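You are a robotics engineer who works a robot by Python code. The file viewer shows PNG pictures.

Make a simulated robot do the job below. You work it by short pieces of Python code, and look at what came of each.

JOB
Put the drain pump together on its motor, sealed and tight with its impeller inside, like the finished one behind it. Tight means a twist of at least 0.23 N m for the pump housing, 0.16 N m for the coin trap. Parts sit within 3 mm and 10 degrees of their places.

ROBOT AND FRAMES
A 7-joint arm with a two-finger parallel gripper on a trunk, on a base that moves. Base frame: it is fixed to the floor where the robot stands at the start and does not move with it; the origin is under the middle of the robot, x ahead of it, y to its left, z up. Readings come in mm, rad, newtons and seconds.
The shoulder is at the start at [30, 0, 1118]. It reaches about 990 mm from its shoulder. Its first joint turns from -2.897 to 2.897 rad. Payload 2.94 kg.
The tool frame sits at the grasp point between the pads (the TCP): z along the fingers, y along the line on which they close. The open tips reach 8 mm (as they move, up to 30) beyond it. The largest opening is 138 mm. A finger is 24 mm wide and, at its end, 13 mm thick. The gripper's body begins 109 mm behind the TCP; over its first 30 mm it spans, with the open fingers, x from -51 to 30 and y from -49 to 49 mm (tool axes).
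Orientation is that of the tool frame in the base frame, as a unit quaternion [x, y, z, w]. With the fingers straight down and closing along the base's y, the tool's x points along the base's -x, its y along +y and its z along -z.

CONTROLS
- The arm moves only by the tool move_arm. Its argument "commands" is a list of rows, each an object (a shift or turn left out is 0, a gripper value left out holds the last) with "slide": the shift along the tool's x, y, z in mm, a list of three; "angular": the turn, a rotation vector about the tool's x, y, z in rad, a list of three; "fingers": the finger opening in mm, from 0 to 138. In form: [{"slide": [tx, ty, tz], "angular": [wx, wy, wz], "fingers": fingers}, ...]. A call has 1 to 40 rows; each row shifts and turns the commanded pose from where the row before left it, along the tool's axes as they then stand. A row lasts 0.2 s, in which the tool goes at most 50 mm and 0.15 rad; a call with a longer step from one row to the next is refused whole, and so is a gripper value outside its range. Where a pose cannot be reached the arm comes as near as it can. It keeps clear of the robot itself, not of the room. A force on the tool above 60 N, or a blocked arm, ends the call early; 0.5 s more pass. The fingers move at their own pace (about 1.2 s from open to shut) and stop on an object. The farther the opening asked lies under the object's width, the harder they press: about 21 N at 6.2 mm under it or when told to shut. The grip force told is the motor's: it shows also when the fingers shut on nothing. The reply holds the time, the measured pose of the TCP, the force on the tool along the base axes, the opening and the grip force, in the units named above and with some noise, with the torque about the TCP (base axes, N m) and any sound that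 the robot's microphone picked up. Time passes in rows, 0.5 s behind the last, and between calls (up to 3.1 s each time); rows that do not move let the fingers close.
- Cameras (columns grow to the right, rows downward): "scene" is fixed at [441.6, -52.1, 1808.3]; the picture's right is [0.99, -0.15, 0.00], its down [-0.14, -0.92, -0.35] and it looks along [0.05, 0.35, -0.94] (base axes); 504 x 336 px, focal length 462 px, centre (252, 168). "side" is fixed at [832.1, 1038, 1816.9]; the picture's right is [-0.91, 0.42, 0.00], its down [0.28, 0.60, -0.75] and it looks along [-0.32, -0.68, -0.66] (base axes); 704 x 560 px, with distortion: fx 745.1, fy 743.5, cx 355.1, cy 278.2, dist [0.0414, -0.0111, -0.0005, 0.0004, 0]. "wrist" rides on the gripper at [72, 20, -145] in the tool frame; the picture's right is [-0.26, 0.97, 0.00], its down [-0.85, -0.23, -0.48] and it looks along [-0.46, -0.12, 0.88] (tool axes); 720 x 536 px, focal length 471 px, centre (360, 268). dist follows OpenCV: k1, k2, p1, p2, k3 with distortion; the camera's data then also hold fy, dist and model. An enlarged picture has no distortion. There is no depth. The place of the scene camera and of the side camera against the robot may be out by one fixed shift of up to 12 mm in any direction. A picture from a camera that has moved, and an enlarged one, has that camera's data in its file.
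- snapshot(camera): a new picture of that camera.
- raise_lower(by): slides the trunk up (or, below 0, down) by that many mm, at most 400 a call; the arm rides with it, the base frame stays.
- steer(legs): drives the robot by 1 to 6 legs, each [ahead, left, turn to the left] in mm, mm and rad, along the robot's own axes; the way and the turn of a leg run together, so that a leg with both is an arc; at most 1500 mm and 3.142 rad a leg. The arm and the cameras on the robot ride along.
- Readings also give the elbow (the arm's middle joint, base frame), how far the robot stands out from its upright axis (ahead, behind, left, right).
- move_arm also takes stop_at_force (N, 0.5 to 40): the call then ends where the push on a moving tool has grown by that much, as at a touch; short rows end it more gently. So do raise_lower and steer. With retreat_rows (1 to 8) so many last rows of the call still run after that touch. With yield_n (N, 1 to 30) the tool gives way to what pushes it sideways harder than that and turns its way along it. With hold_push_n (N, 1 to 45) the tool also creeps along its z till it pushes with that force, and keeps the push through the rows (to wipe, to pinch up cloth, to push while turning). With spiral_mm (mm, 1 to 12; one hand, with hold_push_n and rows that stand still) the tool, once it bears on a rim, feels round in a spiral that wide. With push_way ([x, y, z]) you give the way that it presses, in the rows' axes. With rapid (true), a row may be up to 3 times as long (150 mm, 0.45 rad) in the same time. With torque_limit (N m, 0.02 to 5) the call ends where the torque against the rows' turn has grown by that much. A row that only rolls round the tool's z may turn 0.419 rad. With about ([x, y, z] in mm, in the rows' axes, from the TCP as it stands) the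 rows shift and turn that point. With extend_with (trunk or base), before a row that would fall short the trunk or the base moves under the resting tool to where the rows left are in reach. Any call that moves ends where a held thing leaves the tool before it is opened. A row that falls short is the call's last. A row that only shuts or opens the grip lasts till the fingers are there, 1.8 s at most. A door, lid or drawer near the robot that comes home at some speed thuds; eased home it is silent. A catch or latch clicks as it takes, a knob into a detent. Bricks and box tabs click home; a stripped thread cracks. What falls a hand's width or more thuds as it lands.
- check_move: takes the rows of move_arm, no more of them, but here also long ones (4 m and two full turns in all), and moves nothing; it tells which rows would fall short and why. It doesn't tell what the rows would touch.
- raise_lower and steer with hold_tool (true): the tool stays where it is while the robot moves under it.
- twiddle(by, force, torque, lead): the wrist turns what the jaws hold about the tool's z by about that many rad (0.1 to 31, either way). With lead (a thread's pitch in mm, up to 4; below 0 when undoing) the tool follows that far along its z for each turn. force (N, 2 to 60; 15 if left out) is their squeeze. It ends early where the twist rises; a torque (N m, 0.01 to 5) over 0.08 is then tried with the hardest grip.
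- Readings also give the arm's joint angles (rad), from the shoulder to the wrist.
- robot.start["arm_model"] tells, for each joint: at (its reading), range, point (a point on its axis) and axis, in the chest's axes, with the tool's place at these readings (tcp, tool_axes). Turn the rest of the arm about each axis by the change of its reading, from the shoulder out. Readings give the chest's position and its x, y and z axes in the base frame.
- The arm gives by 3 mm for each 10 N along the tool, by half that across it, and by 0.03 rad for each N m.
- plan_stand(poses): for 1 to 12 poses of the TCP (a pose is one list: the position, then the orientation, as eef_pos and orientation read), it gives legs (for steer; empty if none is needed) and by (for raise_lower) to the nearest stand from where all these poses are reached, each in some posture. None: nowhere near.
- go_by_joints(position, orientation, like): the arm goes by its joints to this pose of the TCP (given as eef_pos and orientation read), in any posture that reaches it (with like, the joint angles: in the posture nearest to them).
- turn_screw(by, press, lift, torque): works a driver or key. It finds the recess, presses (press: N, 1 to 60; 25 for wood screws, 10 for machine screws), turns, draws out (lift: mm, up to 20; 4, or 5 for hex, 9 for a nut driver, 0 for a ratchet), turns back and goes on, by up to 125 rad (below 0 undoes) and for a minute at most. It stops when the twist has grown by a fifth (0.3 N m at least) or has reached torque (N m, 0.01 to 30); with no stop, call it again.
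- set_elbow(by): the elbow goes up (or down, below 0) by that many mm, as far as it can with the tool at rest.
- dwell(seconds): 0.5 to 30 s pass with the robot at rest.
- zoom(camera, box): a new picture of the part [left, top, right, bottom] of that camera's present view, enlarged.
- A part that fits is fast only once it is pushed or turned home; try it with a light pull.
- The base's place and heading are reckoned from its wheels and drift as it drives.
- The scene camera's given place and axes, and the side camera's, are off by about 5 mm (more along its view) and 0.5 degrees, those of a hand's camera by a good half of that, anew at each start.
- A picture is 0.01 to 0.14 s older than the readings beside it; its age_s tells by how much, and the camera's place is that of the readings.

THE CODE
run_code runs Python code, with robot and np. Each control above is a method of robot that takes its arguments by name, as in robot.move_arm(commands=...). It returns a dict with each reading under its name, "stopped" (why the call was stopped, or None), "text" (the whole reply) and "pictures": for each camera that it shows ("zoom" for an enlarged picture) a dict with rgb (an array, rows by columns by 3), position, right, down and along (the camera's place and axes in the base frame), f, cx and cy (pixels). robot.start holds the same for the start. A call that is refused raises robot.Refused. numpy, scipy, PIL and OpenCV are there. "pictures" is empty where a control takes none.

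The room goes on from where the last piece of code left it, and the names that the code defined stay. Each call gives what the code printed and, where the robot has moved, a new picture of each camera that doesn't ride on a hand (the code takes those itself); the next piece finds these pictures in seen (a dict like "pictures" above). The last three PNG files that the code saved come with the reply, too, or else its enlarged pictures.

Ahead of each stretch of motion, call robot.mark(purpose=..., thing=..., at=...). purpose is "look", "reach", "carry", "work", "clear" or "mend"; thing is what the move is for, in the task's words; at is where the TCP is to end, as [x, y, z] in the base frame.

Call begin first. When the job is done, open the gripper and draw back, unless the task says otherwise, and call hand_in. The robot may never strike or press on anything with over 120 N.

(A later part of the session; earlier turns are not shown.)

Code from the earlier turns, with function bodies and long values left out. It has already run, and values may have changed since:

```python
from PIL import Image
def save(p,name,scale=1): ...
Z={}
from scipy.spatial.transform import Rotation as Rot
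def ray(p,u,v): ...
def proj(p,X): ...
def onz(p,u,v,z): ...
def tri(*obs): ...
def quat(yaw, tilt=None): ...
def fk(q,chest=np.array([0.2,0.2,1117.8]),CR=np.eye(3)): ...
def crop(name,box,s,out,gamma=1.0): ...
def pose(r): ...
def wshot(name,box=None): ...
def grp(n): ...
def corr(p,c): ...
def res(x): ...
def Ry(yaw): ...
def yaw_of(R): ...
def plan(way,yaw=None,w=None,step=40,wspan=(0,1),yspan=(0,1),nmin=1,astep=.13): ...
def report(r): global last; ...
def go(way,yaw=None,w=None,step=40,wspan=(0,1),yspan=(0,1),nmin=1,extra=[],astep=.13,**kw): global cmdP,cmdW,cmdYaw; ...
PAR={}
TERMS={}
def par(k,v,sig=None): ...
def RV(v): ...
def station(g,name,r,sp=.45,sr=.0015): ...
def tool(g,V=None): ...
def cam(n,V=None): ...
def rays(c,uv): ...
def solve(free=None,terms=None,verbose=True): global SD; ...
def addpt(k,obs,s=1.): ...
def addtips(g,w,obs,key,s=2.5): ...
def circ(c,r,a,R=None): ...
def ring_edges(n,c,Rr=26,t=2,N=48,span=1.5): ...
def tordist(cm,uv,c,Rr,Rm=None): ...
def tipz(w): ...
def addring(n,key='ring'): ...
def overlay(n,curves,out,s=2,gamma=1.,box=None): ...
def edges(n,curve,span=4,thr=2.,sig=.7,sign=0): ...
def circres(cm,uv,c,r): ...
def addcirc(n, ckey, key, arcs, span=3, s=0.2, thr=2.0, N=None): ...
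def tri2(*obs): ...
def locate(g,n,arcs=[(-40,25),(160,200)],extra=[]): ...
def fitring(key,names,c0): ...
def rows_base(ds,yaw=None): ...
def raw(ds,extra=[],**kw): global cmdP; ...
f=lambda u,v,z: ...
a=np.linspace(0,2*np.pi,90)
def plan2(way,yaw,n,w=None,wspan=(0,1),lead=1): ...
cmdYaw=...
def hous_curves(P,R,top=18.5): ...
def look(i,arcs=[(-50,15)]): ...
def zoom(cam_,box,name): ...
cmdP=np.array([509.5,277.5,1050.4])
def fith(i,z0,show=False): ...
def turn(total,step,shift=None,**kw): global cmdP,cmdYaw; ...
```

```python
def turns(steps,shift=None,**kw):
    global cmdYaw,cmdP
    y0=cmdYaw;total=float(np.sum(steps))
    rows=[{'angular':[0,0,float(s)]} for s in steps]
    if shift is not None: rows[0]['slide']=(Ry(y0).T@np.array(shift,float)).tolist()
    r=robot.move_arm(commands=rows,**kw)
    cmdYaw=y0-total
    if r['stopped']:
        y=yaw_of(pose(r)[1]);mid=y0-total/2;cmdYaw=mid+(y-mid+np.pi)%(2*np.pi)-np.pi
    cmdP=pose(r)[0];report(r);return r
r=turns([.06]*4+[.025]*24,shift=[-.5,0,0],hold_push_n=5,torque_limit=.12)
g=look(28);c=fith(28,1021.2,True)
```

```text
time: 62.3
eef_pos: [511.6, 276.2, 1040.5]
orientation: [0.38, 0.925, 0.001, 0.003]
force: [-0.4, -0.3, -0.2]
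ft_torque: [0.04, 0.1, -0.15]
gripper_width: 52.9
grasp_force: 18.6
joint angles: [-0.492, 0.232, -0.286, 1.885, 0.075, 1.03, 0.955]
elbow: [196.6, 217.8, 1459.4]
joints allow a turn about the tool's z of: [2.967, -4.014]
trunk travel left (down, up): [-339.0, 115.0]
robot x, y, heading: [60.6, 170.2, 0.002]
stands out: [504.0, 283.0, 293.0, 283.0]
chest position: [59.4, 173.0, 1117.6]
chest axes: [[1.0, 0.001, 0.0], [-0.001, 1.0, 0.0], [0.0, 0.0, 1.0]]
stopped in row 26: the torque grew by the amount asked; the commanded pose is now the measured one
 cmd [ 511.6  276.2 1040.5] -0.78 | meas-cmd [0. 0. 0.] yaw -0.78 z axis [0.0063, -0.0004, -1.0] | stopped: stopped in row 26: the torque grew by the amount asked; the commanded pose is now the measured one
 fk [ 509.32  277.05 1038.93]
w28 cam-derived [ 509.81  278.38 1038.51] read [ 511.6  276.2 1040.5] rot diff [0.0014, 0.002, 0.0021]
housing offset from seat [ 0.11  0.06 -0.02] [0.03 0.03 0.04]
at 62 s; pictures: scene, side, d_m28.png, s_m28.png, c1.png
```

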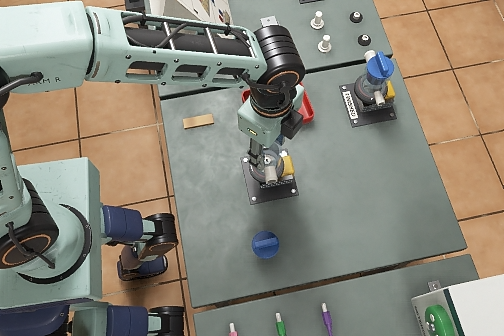

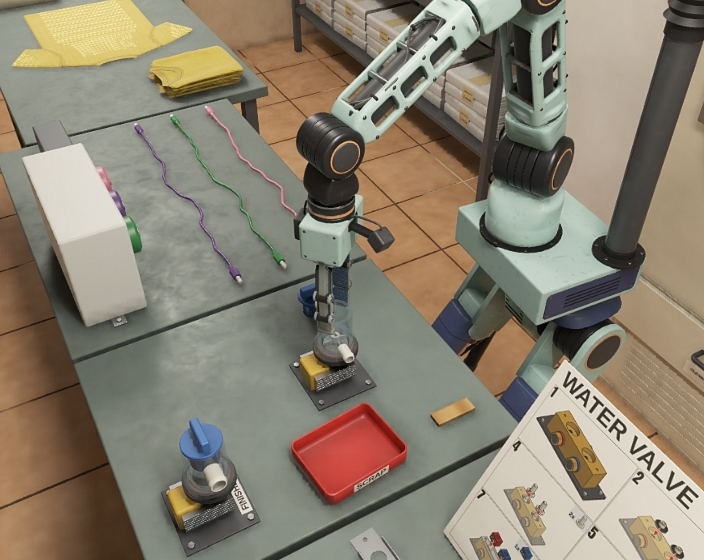

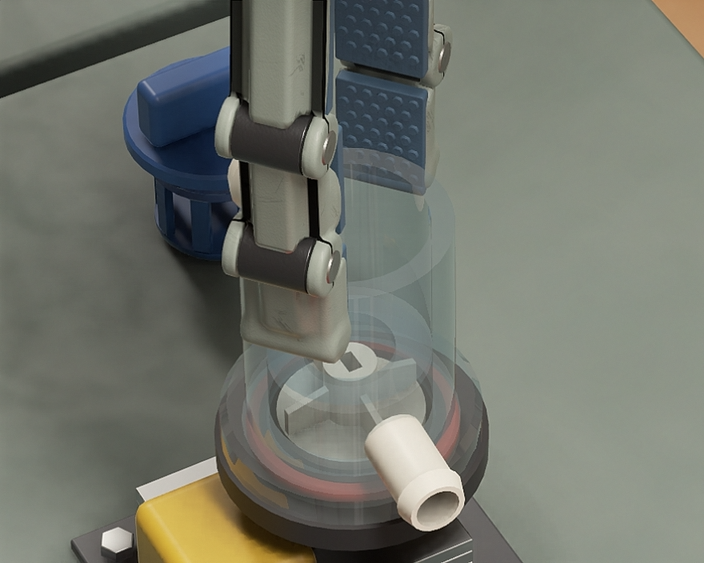

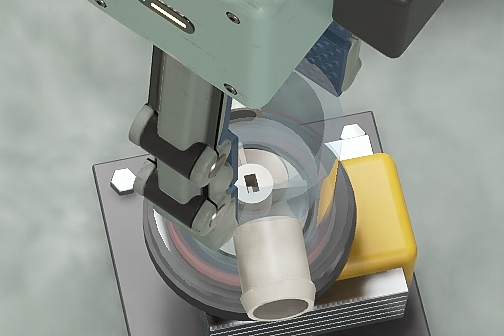

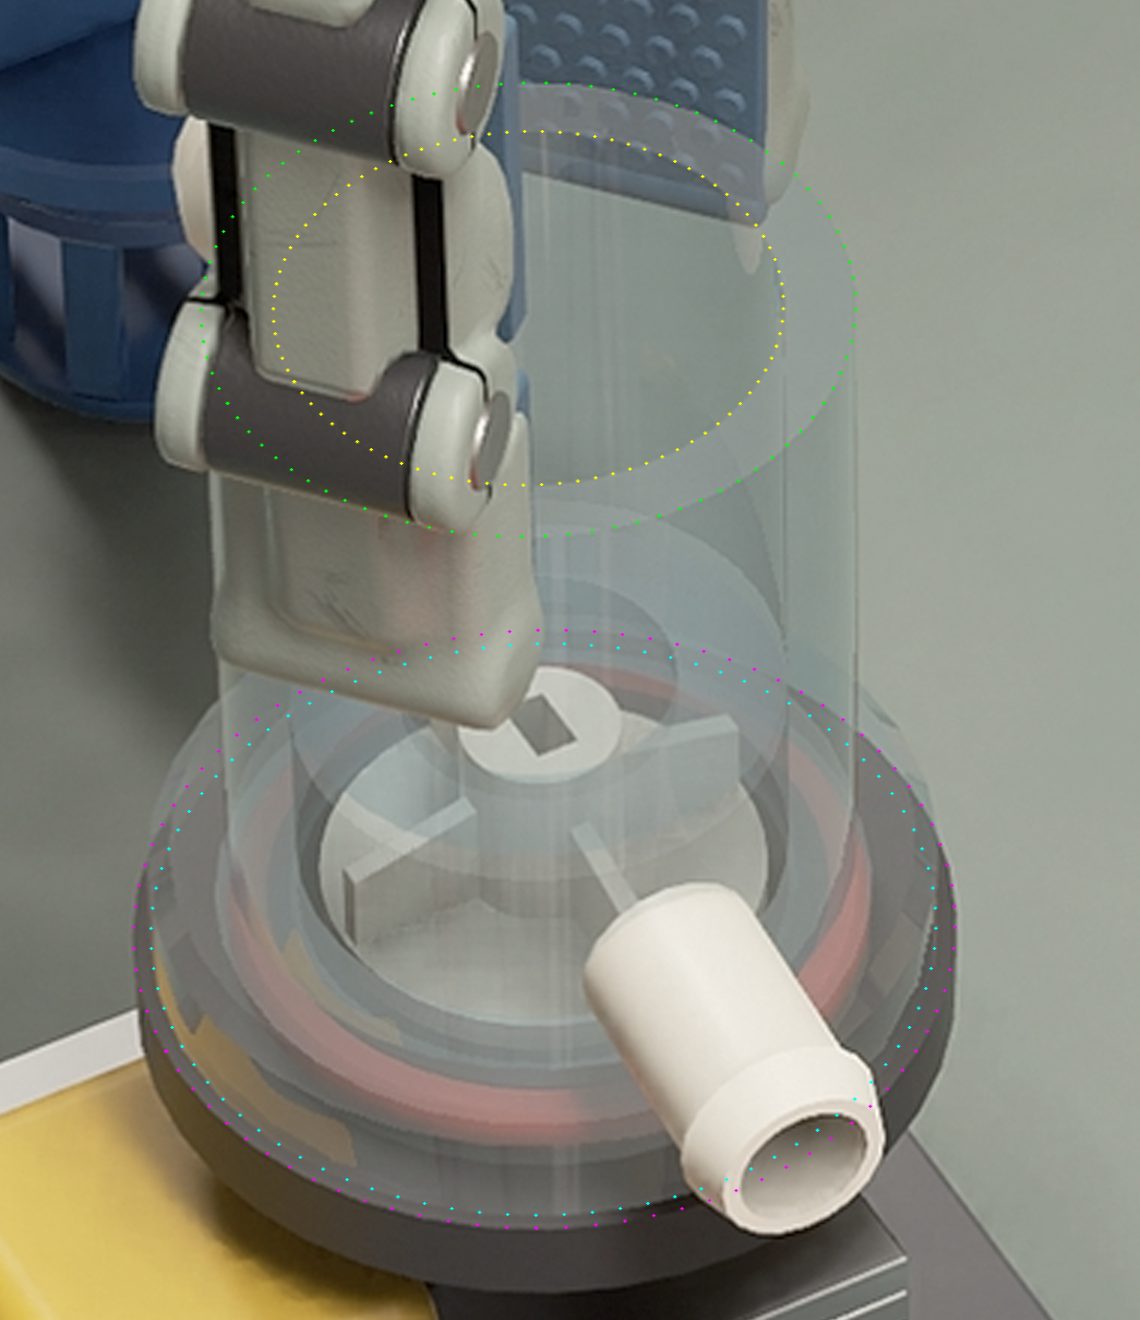

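```python
def ang(n,u,v,z):
    e=onz(cam(n),u,v,z)-PAR['M']-[.12,.08,0];return round(float(np.degrees(np.arctan2(e[1],e[0]))),1),round(float(np.linalg.norm(e[:2])),1)
zi=PAR['M'][2]+50.7;zo=PAR['M'][2]+21.3
print(25,ang('d_m25',496,390,zi+3.2),ang('s_m25',327,322,zo+3.2))
print(26,ang('d_m26',389,435,zi+2.8))
print(27,ang('d_m27',535,436,zo+.5),ang('s_m27',379,259,zi+.5))
print(28,ang('d_m28',170+802/3,120+1167/3,zo),ang('s_m28',281,308,zi))
print('tool-derived inlet',[round(203.5+np.degrees(y+1.835),1)%360 for y in(2.794,2.233,-.015,-.78)])
Image.fromarray(np.hstack([Z['w27_h']['rgb'],Z['w28_h']['rgb']])).save('c1.png')
```

```text
25 (109.2, 53.7) (-71.6, 53.3)
26 (76.6, 54.4)
27 (128.5, 53.3) (-50.9, 53.2)
28 (90.1, 53.5) (-89.4, 52.9)
tool-derived inlet [np.float64(108.69999999999999), np.float64(76.60000000000002), np.float64(307.8), np.float64(263.9)]
at 62 s; pictures: c1.png
```

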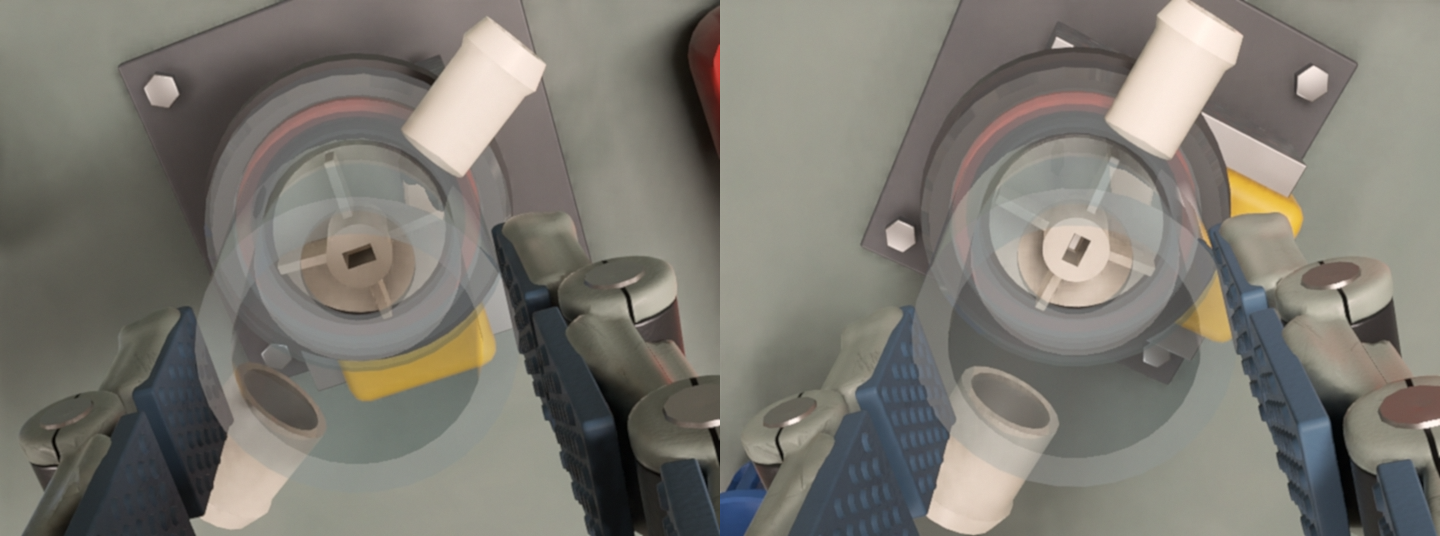

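```python
robot.mark(purpose='mend',thing='pump housing',at=[509.7,277.6,1049])
r=turns([-.05,-.1,-.17]+[-.24]*13+[-.12],hold_push_n=2,torque_limit=.7)
g=look(29);c=fith(29,1024.3,True)
Image.fromarray(np.hstack([Z['w28_h']['rgb'],Z['w29_h']['rgb']])).save('c2.png')
```

```text
time: 66.1
eef_pos: [509.0, 277.7, 1043.1]
orientation: [0.985, -0.174, 0.0, -0.002]
force: [-2.7, 1.7, 3.9]
ft_torque: [0.05, 0.19, -0.03]
gripper_width: 53.2
grasp_force: 18.9
joint angles: [-0.066, 0.225, 0.199, 1.88, -0.047, 1.042, -2.506]
elbow: [203.0, 185.6, 1466.4]
joints allow a turn about the tool's z of: [5.76, -0.524]
trunk travel left (down, up): [-339.0, 115.0]
robot x, y, heading: [60.6, 170.1, 0.002]
stands out: [534.0, 283.0, 293.0, 283.0]
chest position: [58.9, 173.1, 1117.7]
chest axes: [[1.0, 0.001, 0.0006], [-0.001, 1.0, -0.0002], [-0.0006, 0.0002, 1.0]]
 cmd [ 509.   277.7 1043.1] 2.78 | meas-cmd [0. 0. 0.] yaw 2.792 z axis [0.0007, 0.0039, -1.0] | stopped: None
 fk [ 507.64  277.12 1042.04]
w29 cam-derived [ 508.42  278.85 1041.79] read [ 509.   277.7 1043.1] rot diff [-0.0001, 0.0009, -0.0007]
housing offset from seat [ 0.55 -0.28  3.37] [0.03 0.04 0.04]
at 66 s; pictures: scene, side, s_m29.png, c1.png, c2.png
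```

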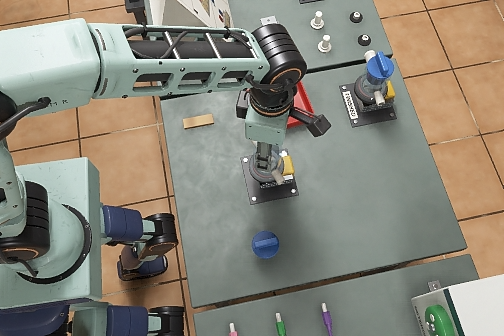

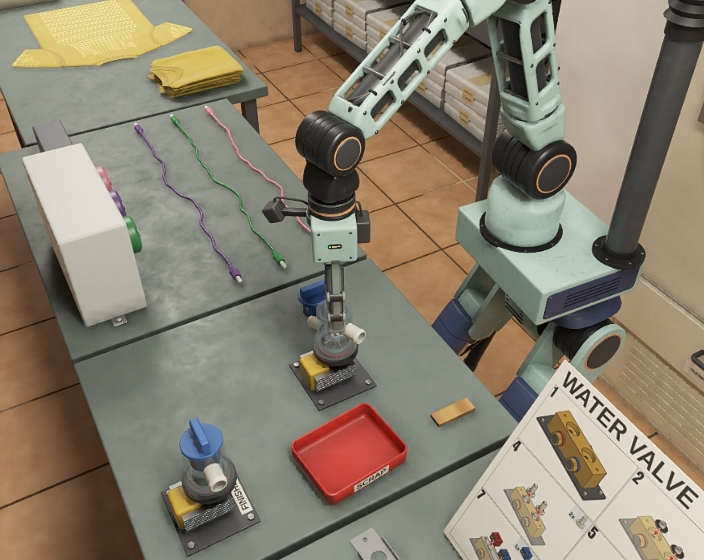

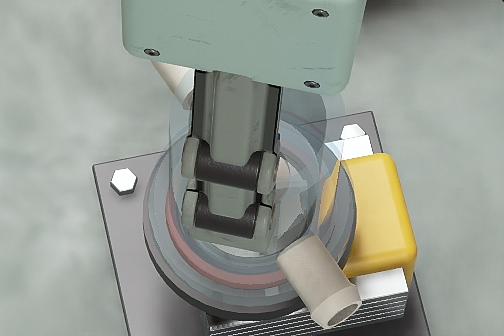

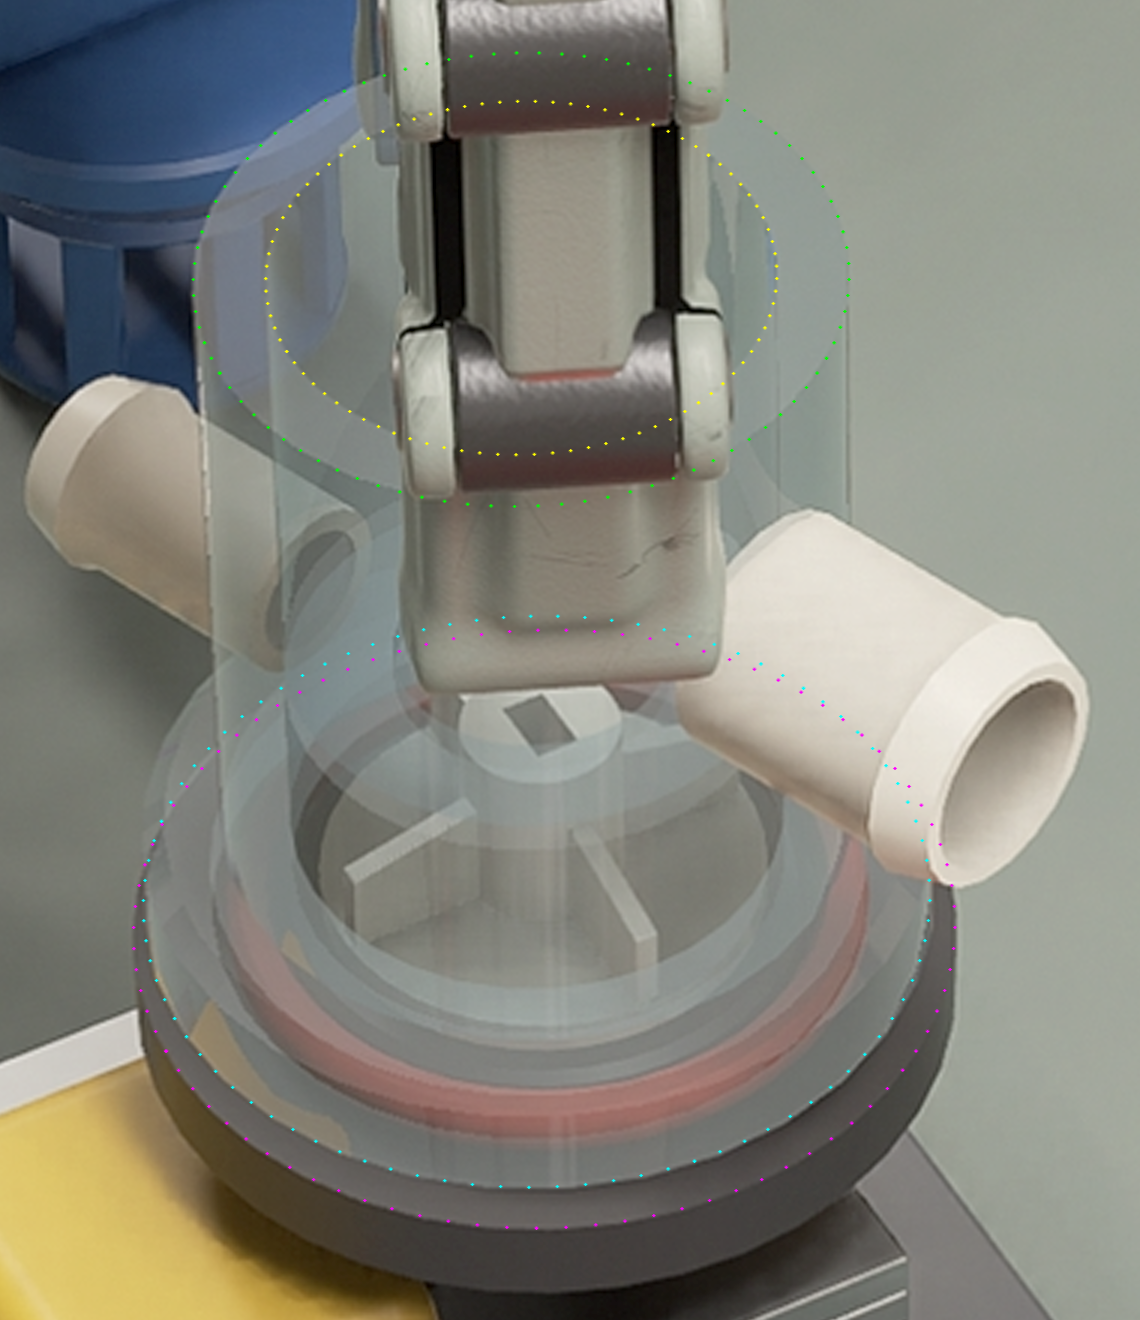

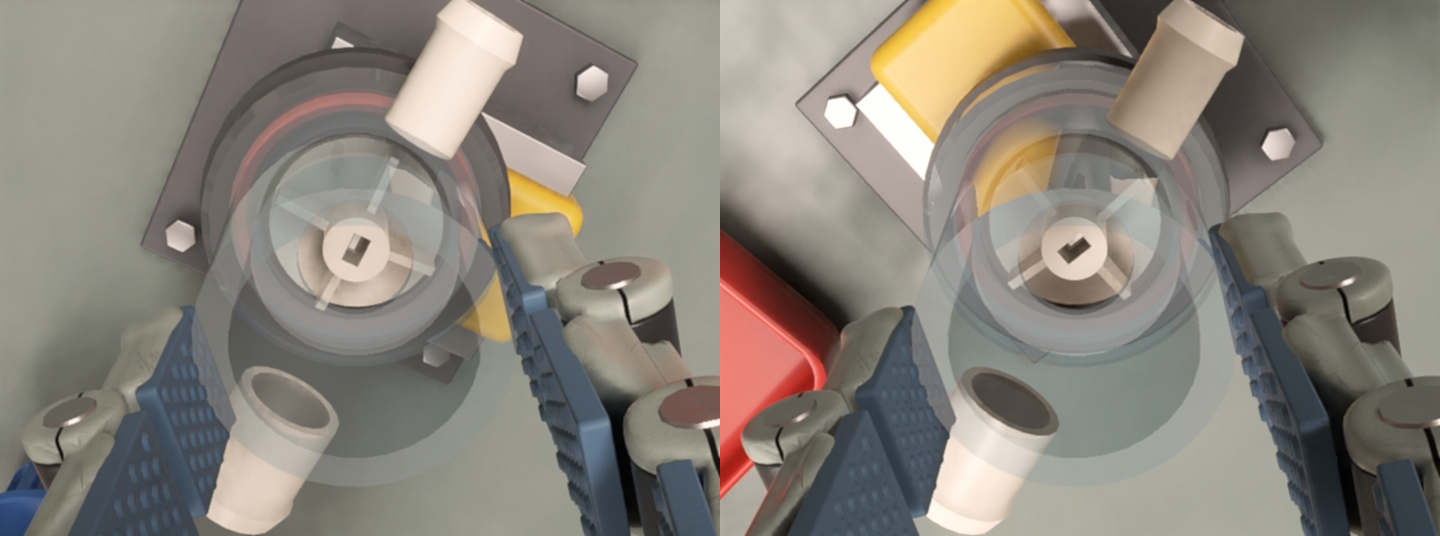

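```python
def inhand(g,x0=(1.2,0,18.5)):
    P,R=tool(g);par('Hc',P+R@np.array(x0));par('Ho',[0,27.48]);par('Hi',[0,21.42]);n=g+'_h'
    for sp in(5,3,1.5):
        addcirc(n,'Hc','Ho',[(-45,35),(125,215)],span=sp,thr=.8);addcirc(n,'Hc','Hi',[(-60,60),(100,260)],span=sp,thr=.8)
        solve(['Hc'],['Ho@'+n,'Hi@'+n],verbose=False)
    TERMS.pop('Ho@'+n);TERMS.pop('Hi@'+n);c=PAR.pop('Hc');PAR.pop('Ho');PAR.pop('Hi')
    overlay(n,[circ(c,27.48,a),circ(c,21.42,a)],'c2.png',2,box=(170,10,560,520))
    e=R.T@(c-P);print(g,'housing top in tool',e);return e
inhand('w27',(0,0,18.5));Ht=inhand('w29')
print(ang('d_m29',170+1009/3,120+777/3,zi+3.3),ang('s_m29',344,315,zo+3.3))
r=raw([[-.4,.2,1.5],[0,0,2],[0,0,3]],stop_at_force=8)
g=look(30);c=fith(30,1024.5+5,True)
```

```text
w27 housing top in tool [-0.18  0.02 18.43]
w29 housing top in tool [ 1.38  0.02 17.93]
(114.0, 53.0) (-65.3, 54.0)
time: 67.2
eef_pos: [511.5, 276.7, 1048.9]
orientation: [0.985, -0.173, 0.003, -0.002]
force: [-0.8, 0.2, -0.9]
ft_torque: [-0.01, 0.01, -0.01]
gripper_width: 53.0
grasp_force: 18.1
joint angles: [-0.066, 0.215, 0.199, 1.876, -0.047, 1.047, -2.51]
elbow: [197.0, 186.2, 1462.8]
joints allow a turn about the tool's z of: [6.283, -0.524]
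trunk travel left (down, up): [-339.0, 115.0]
robot x, y, heading: [60.6, 170.2, 0.002]
stands out: [534.0, 283.0, 293.0, 283.0]
chest position: [59.5, 173.0, 1117.7]
chest axes: [[1.0, 0.001, -0.0001], [-0.001, 1.0, -0.0001], [0.0001, 0.0001, 1.0]]
 cmd [ 508.6  277.9 1049.6] 2.78 | meas-cmd [ 2.9 -1.2 -0.7] yaw 2.794 z axis [0.0066, 0.0029, -1.0] | stopped: None
 fk [ 509.24  277.08 1047.27]
w30 cam-derived [ 511.45  276.96 1048.3 ] read [ 511.5  276.7 1048.9] rot diff [0.0008, -0.0012, 0.0001]
housing offset from seat [ 0.19 -0.09  8.68] [0.05 0.05 0.06]
at 67 s; pictures: scene, side, d_m30.png, s_m30.png, c1.png
```

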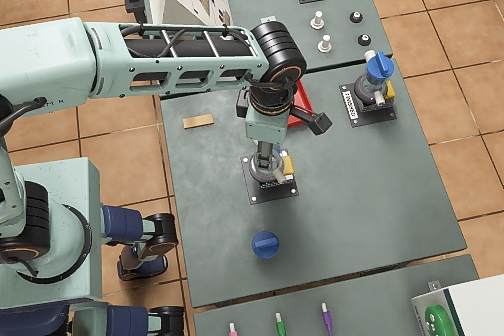

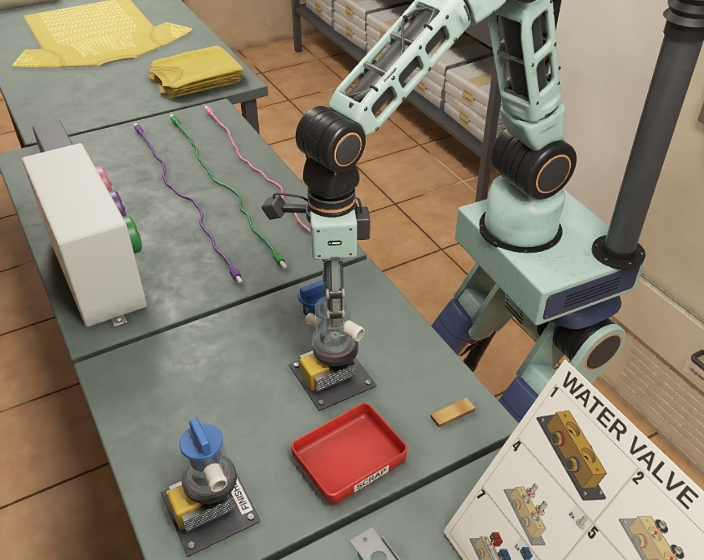

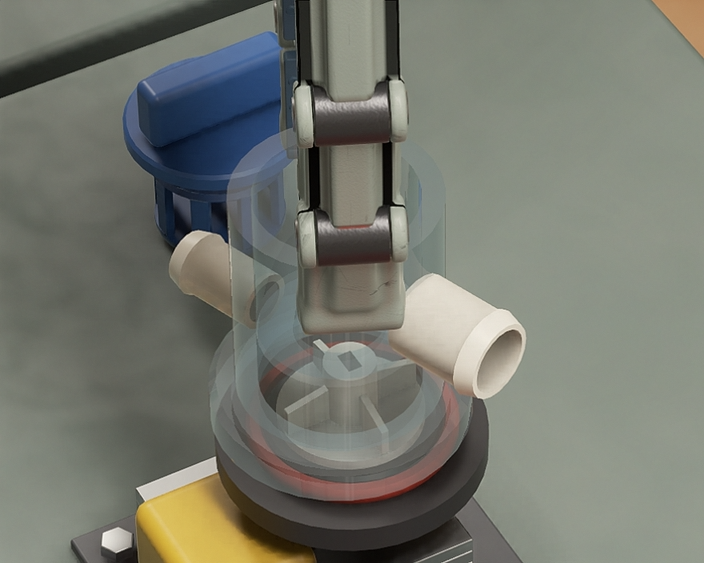

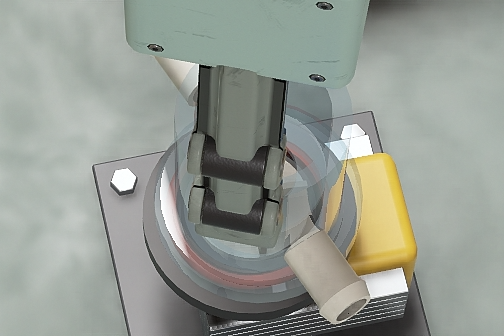

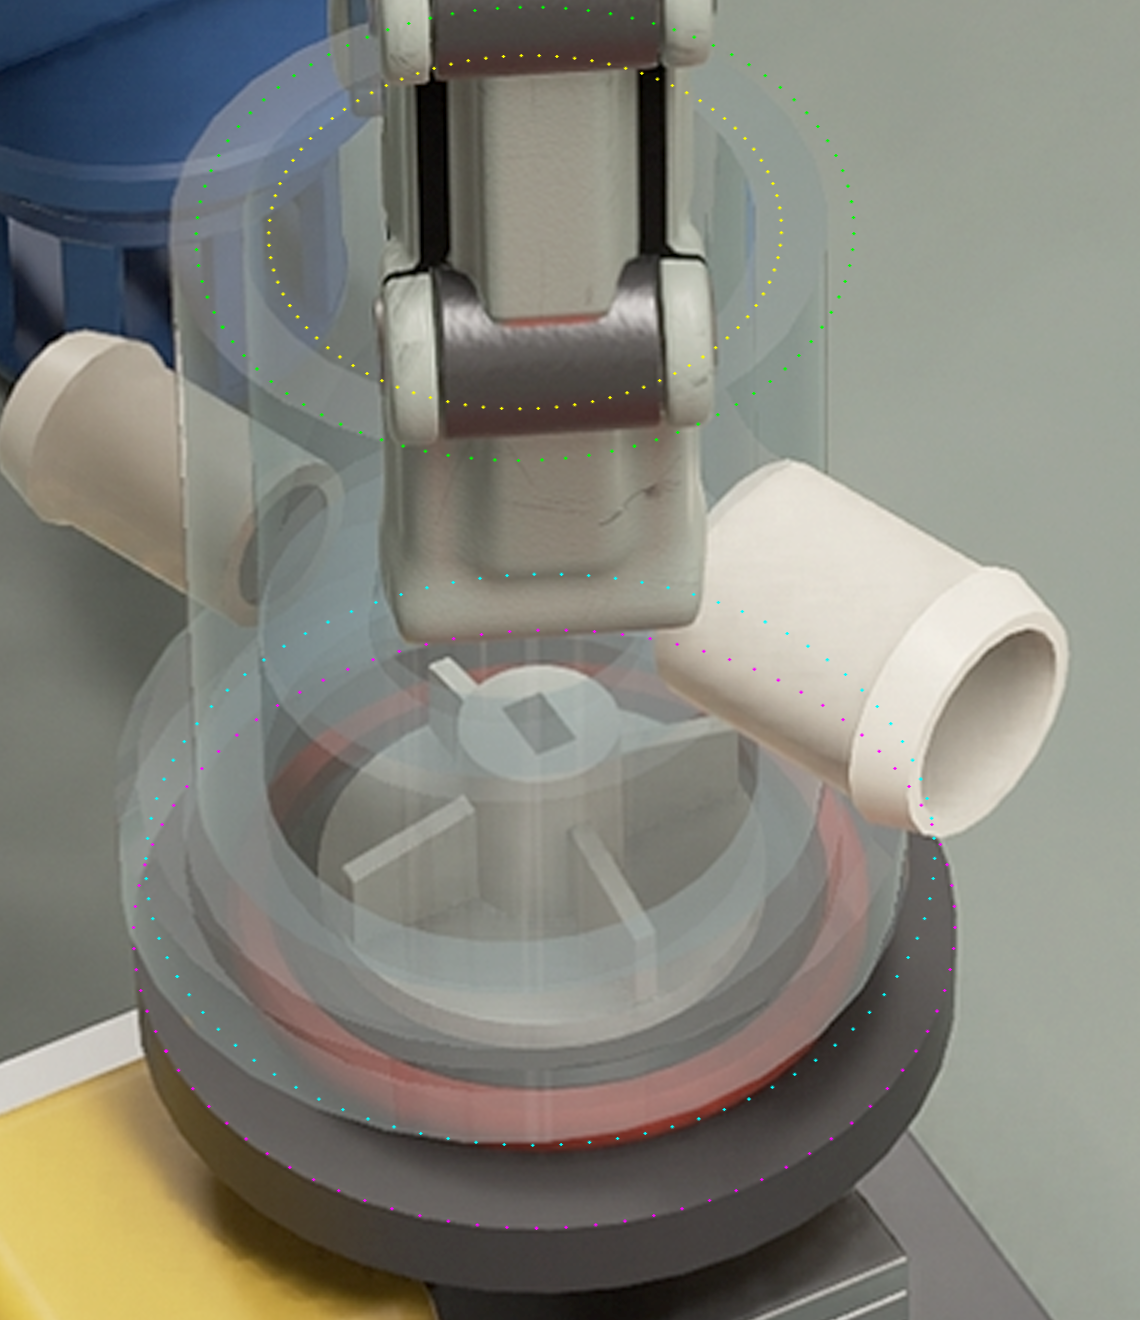

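```python
def fith(i,z0,show=False,xy=(0.12,0.08)):
    names=['d_m%d'%i,'s_m%d'%i];par('Hc',[*(PAR['M'][:2]+xy),z0]);par('Ho',[0,27.48]);par('Hi',[0,21.42]);par('Hb',[-75,34.4]);tt=[]
    for sp in(4,3,2,1.5):
        for n in names:
            addcirc(n,'Hc','Ho',[(-180,171)],span=sp,thr=.8);addcirc(n,'Hc','Hi',[(-180,171)],span=sp,thr=.8);addcirc(n,'Hc','Hb',[(-60,60)],span=sp,thr=1.5)
        tt=[k+'@'+n for k in('Ho','Hi','Hb') for n in names];solve(['Hc'],tt,verbose=False)
    for t in tt: TERMS.pop(t)
    c=PAR.pop('Hc');[PAR.pop(k) for k in('Ho','Hi','Hb')];print('housing offset from seat',c-PAR['M']-[0,0,75],SD['Hc'])
    if show: overlay(names[0],[circ(c,27.48,a),circ(c,21.42,a),circ(c-[0,0,75],34.4,a),circ(PAR['M'],36,a)],'c1.png',3,.8,box=(170,110,550,560))
    return c
c=fith(30,1029.9,True,xy=(2.6,-.5))
P,R=tool('w30');AX=PAR['M'][:2]+[.12,.08]
Ht=np.array([1.5,0,18.1])
def rows_poses(poses):
    out=[]
    for (P0,R0),(P1,R1) in zip(poses[:-1],poses[1:]):
        out.append({'slide':(R0.T@(P1-P0)).tolist(),'angular':Rot.from_matrix(R0.T@R1).as_rotvec().tolist()})
    return out
y0=yaw_of(R);Ys=y0-np.pi*np.r_[0,np.cumsum([.6]+[1]*21+[.5])]/22.1
poses=[(c-R@Ht,R)]+[(np.r_[AX,c[2]]-Ry(y)@Ht,Ry(y)) for y in Ys]
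print(c,poses[0][0],P,poses[-1][0])
if np.linalg.norm(c[:2]-AX-[2.4,-.6])<1:
    r=robot.move_arm(commands=rows_poses(poses));cmdP=poses[-1][0];cmdYaw=Ys[-1];report(r)
    g=look(31);c=fith(31,1029.9,True)
```

```text
housing offset from seat [ 2.13 -1.27  9.08] [0.03 0.04 0.04]
[ 511.74  276.35 1030.28] [ 510.2   276.8  1048.37] [ 511.47  276.83 1048.6 ] [ 511.14  277.19 1048.38]
time: 72.4
eef_pos: [511.6, 277.9, 1048.3]
orientation: [0.171, 0.985, -0.002, -0.001]
force: [0.0, -0.2, -0.8]
ft_torque: [0.03, -0.03, 0.02]
gripper_width: 53.0
grasp_force: 18.3
joint angles: [-0.375, 0.227, -0.148, 1.861, 0.033, 1.061, 0.56]
elbow: [200.3, 211.1, 1460.4]
joints allow a turn about the tool's z of: [3.316, -3.665]
trunk travel left (down, up): [-339.0, 115.0]
robot x, y, heading: [60.6, 170.2, 0.002]
stands out: [505.0, 283.0, 293.0, 283.0]
chest position: [59.4, 173.0, 1117.7]
chest axes: [[1.0, 0.001, -0.0001], [-0.001, 1.0, 0.0], [0.0001, 0.0, 1.0]]
 cmd [ 511.14  277.19 1048.38] -0.348 | meas-cmd [ 0.46  0.71 -0.08] yaw -0.344 z axis [-0.0027, -0.0036, -1.0] | stopped: None
 fk [ 510.23  277.88 1046.22]
w31 cam-derived [ 510.94  277.58 1047.75] read [ 511.6  277.9 1048.3] rot diff [-0.0018, 0.0003, -0.004]
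housing offset from seat [0.94 0.19 7.92] [0.03 0.04 0.05]
at 72 s; pictures: scene, side, d_m31.png, s_m31.png, c1.png
```

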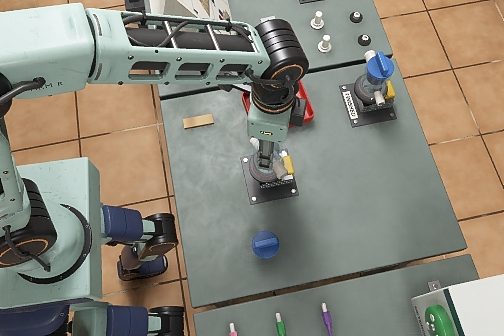

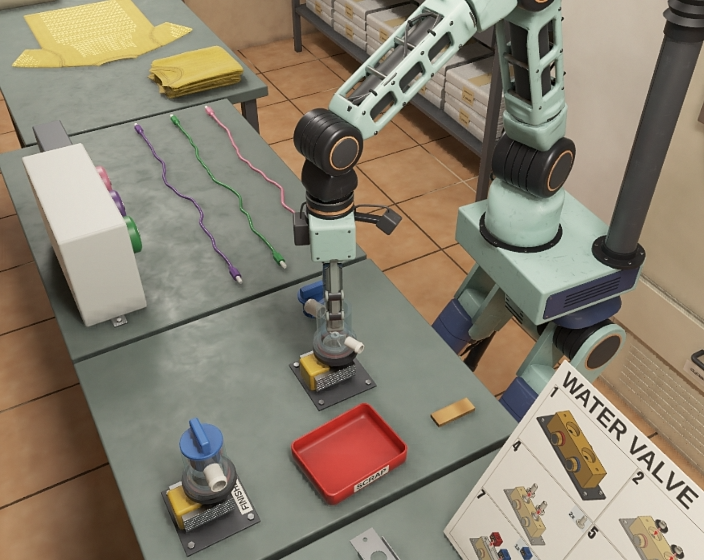

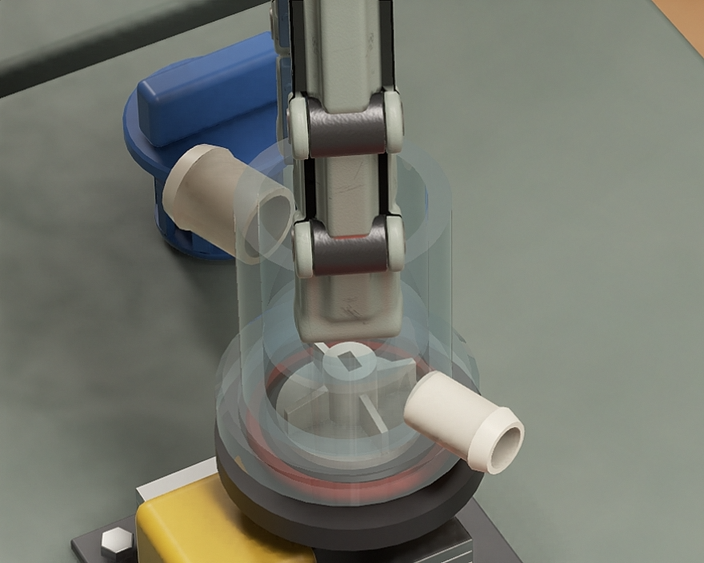

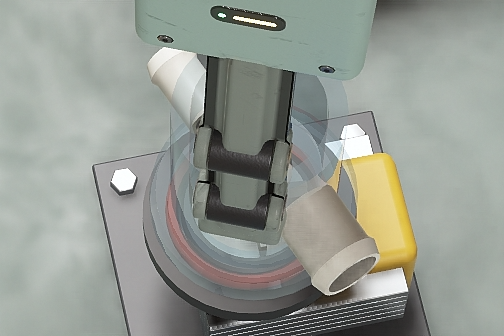

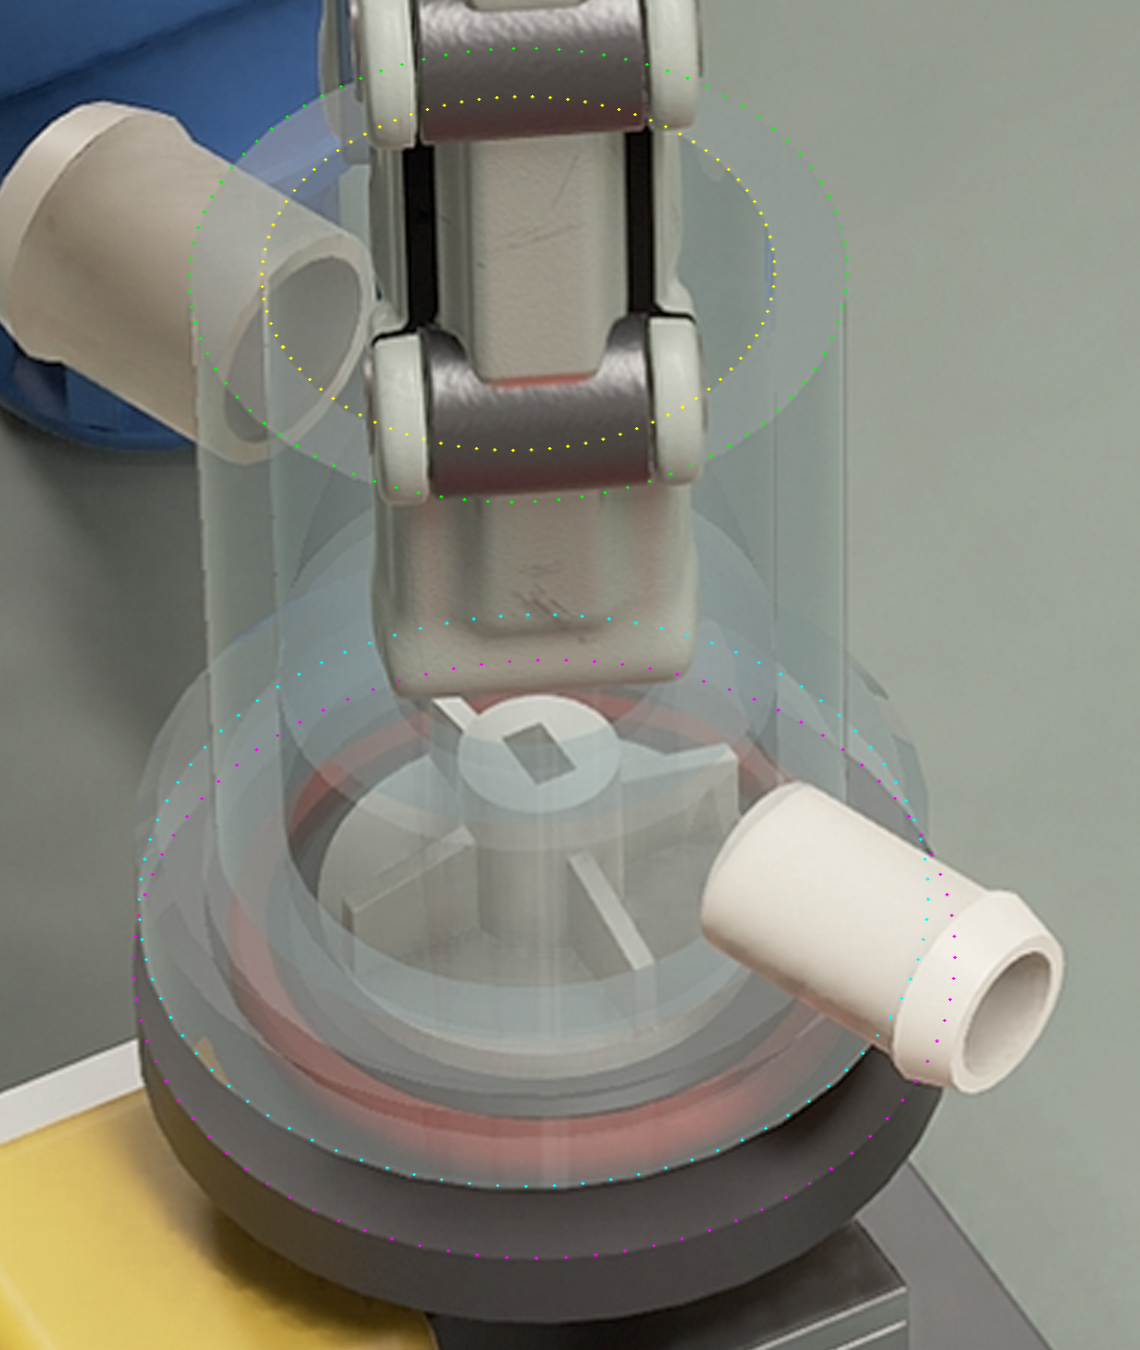

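```python
robot.mark(purpose='work',thing='pump housing',at=[509.7,277.6,1039.5])
r=raw([[-.9,-.1,-1],[0,0,-1.5],[0,0,-1.5],[0,0,-1.5],[0,0,-1.5],[0,0,-1.5]],stop_at_force=4)
g=look(32);c=fith(32,1024.4,True)
if np.linalg.norm(c-PAR['M']-[.12,.08,78.2])<.7:
    r=turns([.07]*3+[.14]*14,hold_push_n=5,torque_limit=.15,about=[1.5,0,0])
    g=look(33);c=fith(33,1022.4,True);inhand(g)
```

```text
time: 74.2
eef_pos: [510.9, 276.0, 1044.4]
orientation: [0.172, 0.985, -0.002, -0.001]
force: [1.4, 0.9, -0.9]
ft_torque: [0.08, -0.06, -0.01]
gripper_width: 53.0
grasp_force: 18.4
joint angles: [-0.374, 0.229, -0.148, 1.871, 0.035, 1.047, 0.56]
elbow: [200.3, 211.1, 1460.4]
joints allow a turn about the tool's z of: [3.316, -3.665]
trunk travel left (down, up): [-339.0, 115.0]
robot x, y, heading: [60.6, 170.2, 0.002]
stands out: [504.0, 283.0, 293.0, 283.0]
chest position: [59.4, 173.0, 1117.6]
chest axes: [[1.0, 0.0011, -0.0001], [-0.0011, 1.0, 0.0], [0.0001, 0.0, 1.0]]
stopped in row 6: the force on the tool changed by as much as was asked; the commanded pose now lies on the row's line, as far along as the tool got
 cmd [ 510.9  276.  1044.4] -0.348 | meas-cmd [0. 0. 0.] yaw -0.346 z axis [-0.0027, -0.0036, -1.0] | stopped: stopped in row 6: the force on the tool changed by as much as was asked; the commanded pose now lies on the row's line, as far along as the tool got
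 fk [ 509.77  277.66 1042.05]
w32 cam-derived [ 510.76  277.66 1044.15] read [ 510.9  276.  1044.4] rot diff [-0.0006, -0.0004, -0.0019]
housing offset from seat [0.15 0.18 3.3 ] [0.03 0.04 0.05]
time: 78.1
eef_pos: [508.9, 277.4, 1041.3]
orientation: [0.952, 0.308, 0.0, 0.0]
force: [4.0, -1.6, 4.7]
ft_torque: [-0.01, -0.01, 0.03]
gripper_width: 53.0
grasp_force: 18.3
joint angles: [-0.606, 0.239, -0.415, 1.885, 0.112, 1.04, 2.662]
elbow: [194.8, 227.8, 1461.1]
joints allow a turn about the tool's z of: [0.349, -5.934]
trunk travel left (down, up): [-339.0, 115.0]
robot x, y, heading: [60.6, 170.1, 0.002]
stands out: [540.0, 283.0, 293.0, 283.0]
chest position: [59.6, 172.7, 1117.7]
chest axes: [[1.0, 0.001, -0.0002], [-0.001, 1.0, 0.0003], [0.0002, -0.0003, 1.0]]
 cmd [ 508.9  277.4 1041.3] -2.518 | meas-cmd [0. 0. 0.] yaw -2.516 z axis [0.0, 0.0, -1.0] | stopped: None
 fk [ 507.41  277.95 1039.99]
w33 cam-derived [ 509.46  278.29 1039.4 ] read [ 508.9  277.4 1041.3] rot diff [0.0013, -0.0009, -0.004]
housing offset from seat [0.12 0.16 1.27] [0.03 0.03 0.03]
w33 housing top in tool [ 1.23  0.04 18.15]
at 78 s; pictures: scene, side, s_m33.png, c1.png, c2.png
```

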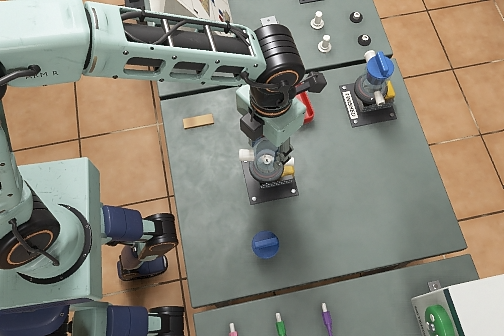

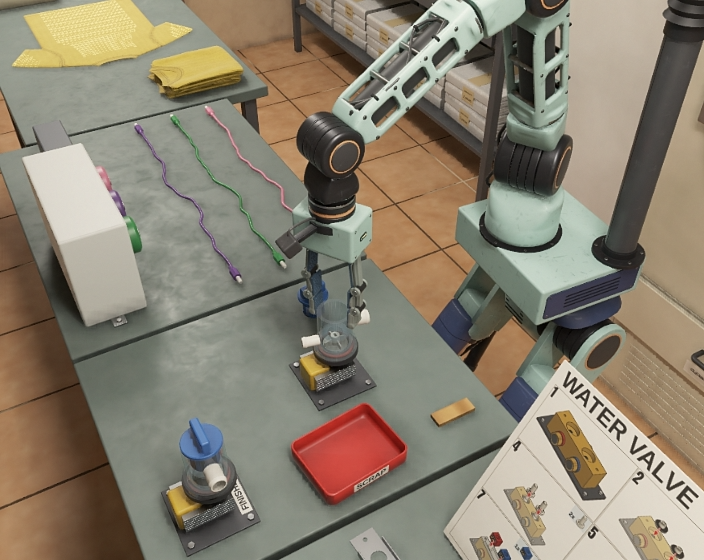

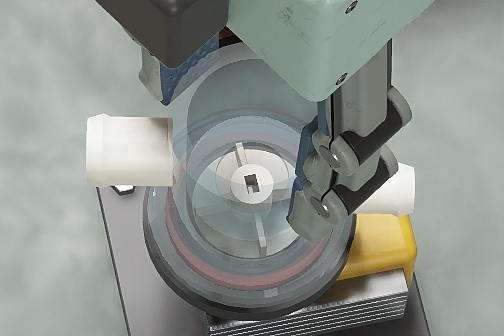

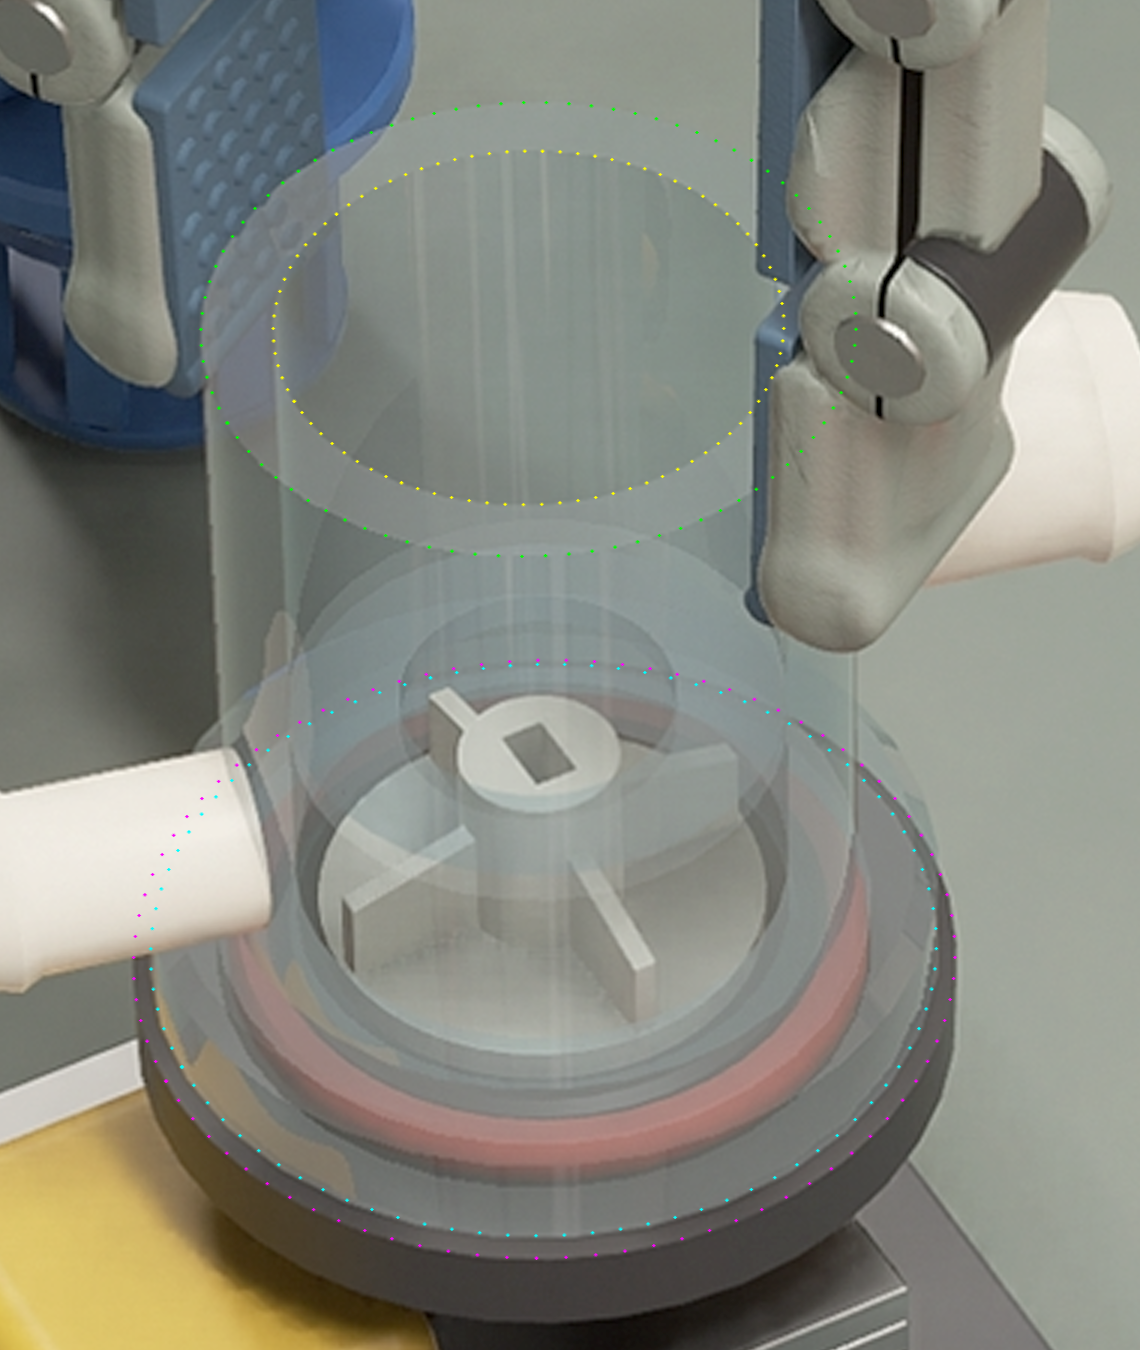

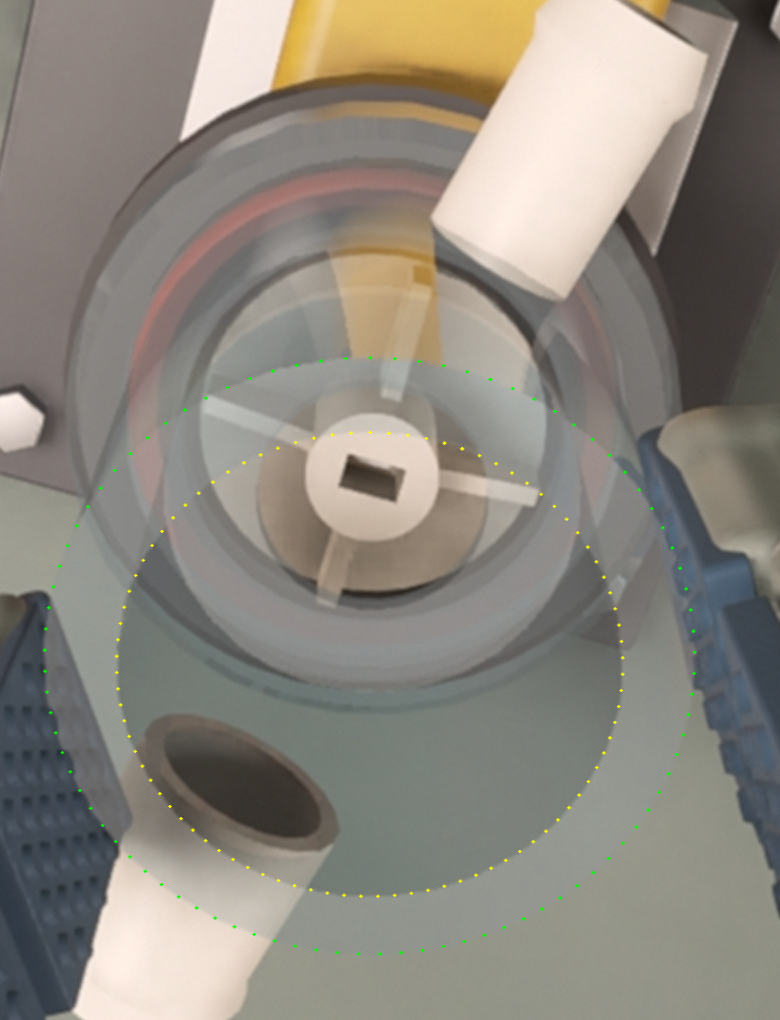

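```python
R=Ry(cmdYaw)
rows=[{'slide':(R.T@[1.0,-.3,2]).tolist()},{'fingers':65},{'slide':(R.T@[.8,.5,.7]).tolist(),'angular':[0,0,-.14]}]+[{'angular':[0,0,-x]} for x in(.3,.33,.33,.3,.171)]
r=robot.move_arm(commands=rows);cmdYaw+=1.571;cmdW=65;cmdP=np.array([509.7,277.7,1041.3]);report(r)
g=look(34);c=fith(34,1022.4,True);e=inhand(g,(0,0,18.8))
```

```text
time: 80.3
eef_pos: [510.4, 278.4, 1041.1]
orientation: [0.455, 0.891, -0.003, -0.001]
force: [0.0, -0.3, 0.5]
ft_torque: [0.0, 0.01, -0.01]
gripper_width: 64.5
grasp_force: 0.1
joint angles: [-0.419, 0.229, -0.199, 1.878, 0.049, 1.044, 1.148]
elbow: [199.4, 209.6, 1461.6]
joints allow a turn about the tool's z of: [1.92, -4.363]
trunk travel left (down, up): [-339.0, 115.0]
robot x, y, heading: [60.6, 170.2, 0.002]
stands out: [505.0, 283.0, 293.0, 283.0]
chest position: [59.5, 173.0, 1117.7]
chest axes: [[1.0, 0.001, -0.0001], [-0.001, 1.0, 0.0], [0.0001, 0.0, 1.0]]
 cmd [ 509.7  277.7 1041.3] -0.947 | meas-cmd [ 0.7  0.7 -0.2] yaw -0.944 z axis [-0.0045, -0.0044, -1.0] | stopped: None
 fk [ 507.95  277.52 1040.68]
w34 cam-derived [ 510.11  278.33 1042.97] read [ 510.4  278.4 1041.1] rot diff [-0.0004, -0.0021, -0.0008]
housing offset from seat [0.14 0.18 1.3 ] [0.03 0.03 0.04]
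w34 housing top in tool [-0.14  0.32 19.22]
at 80 s; pictures: scene, side, s_m34.png, c1.png, c2.png
```

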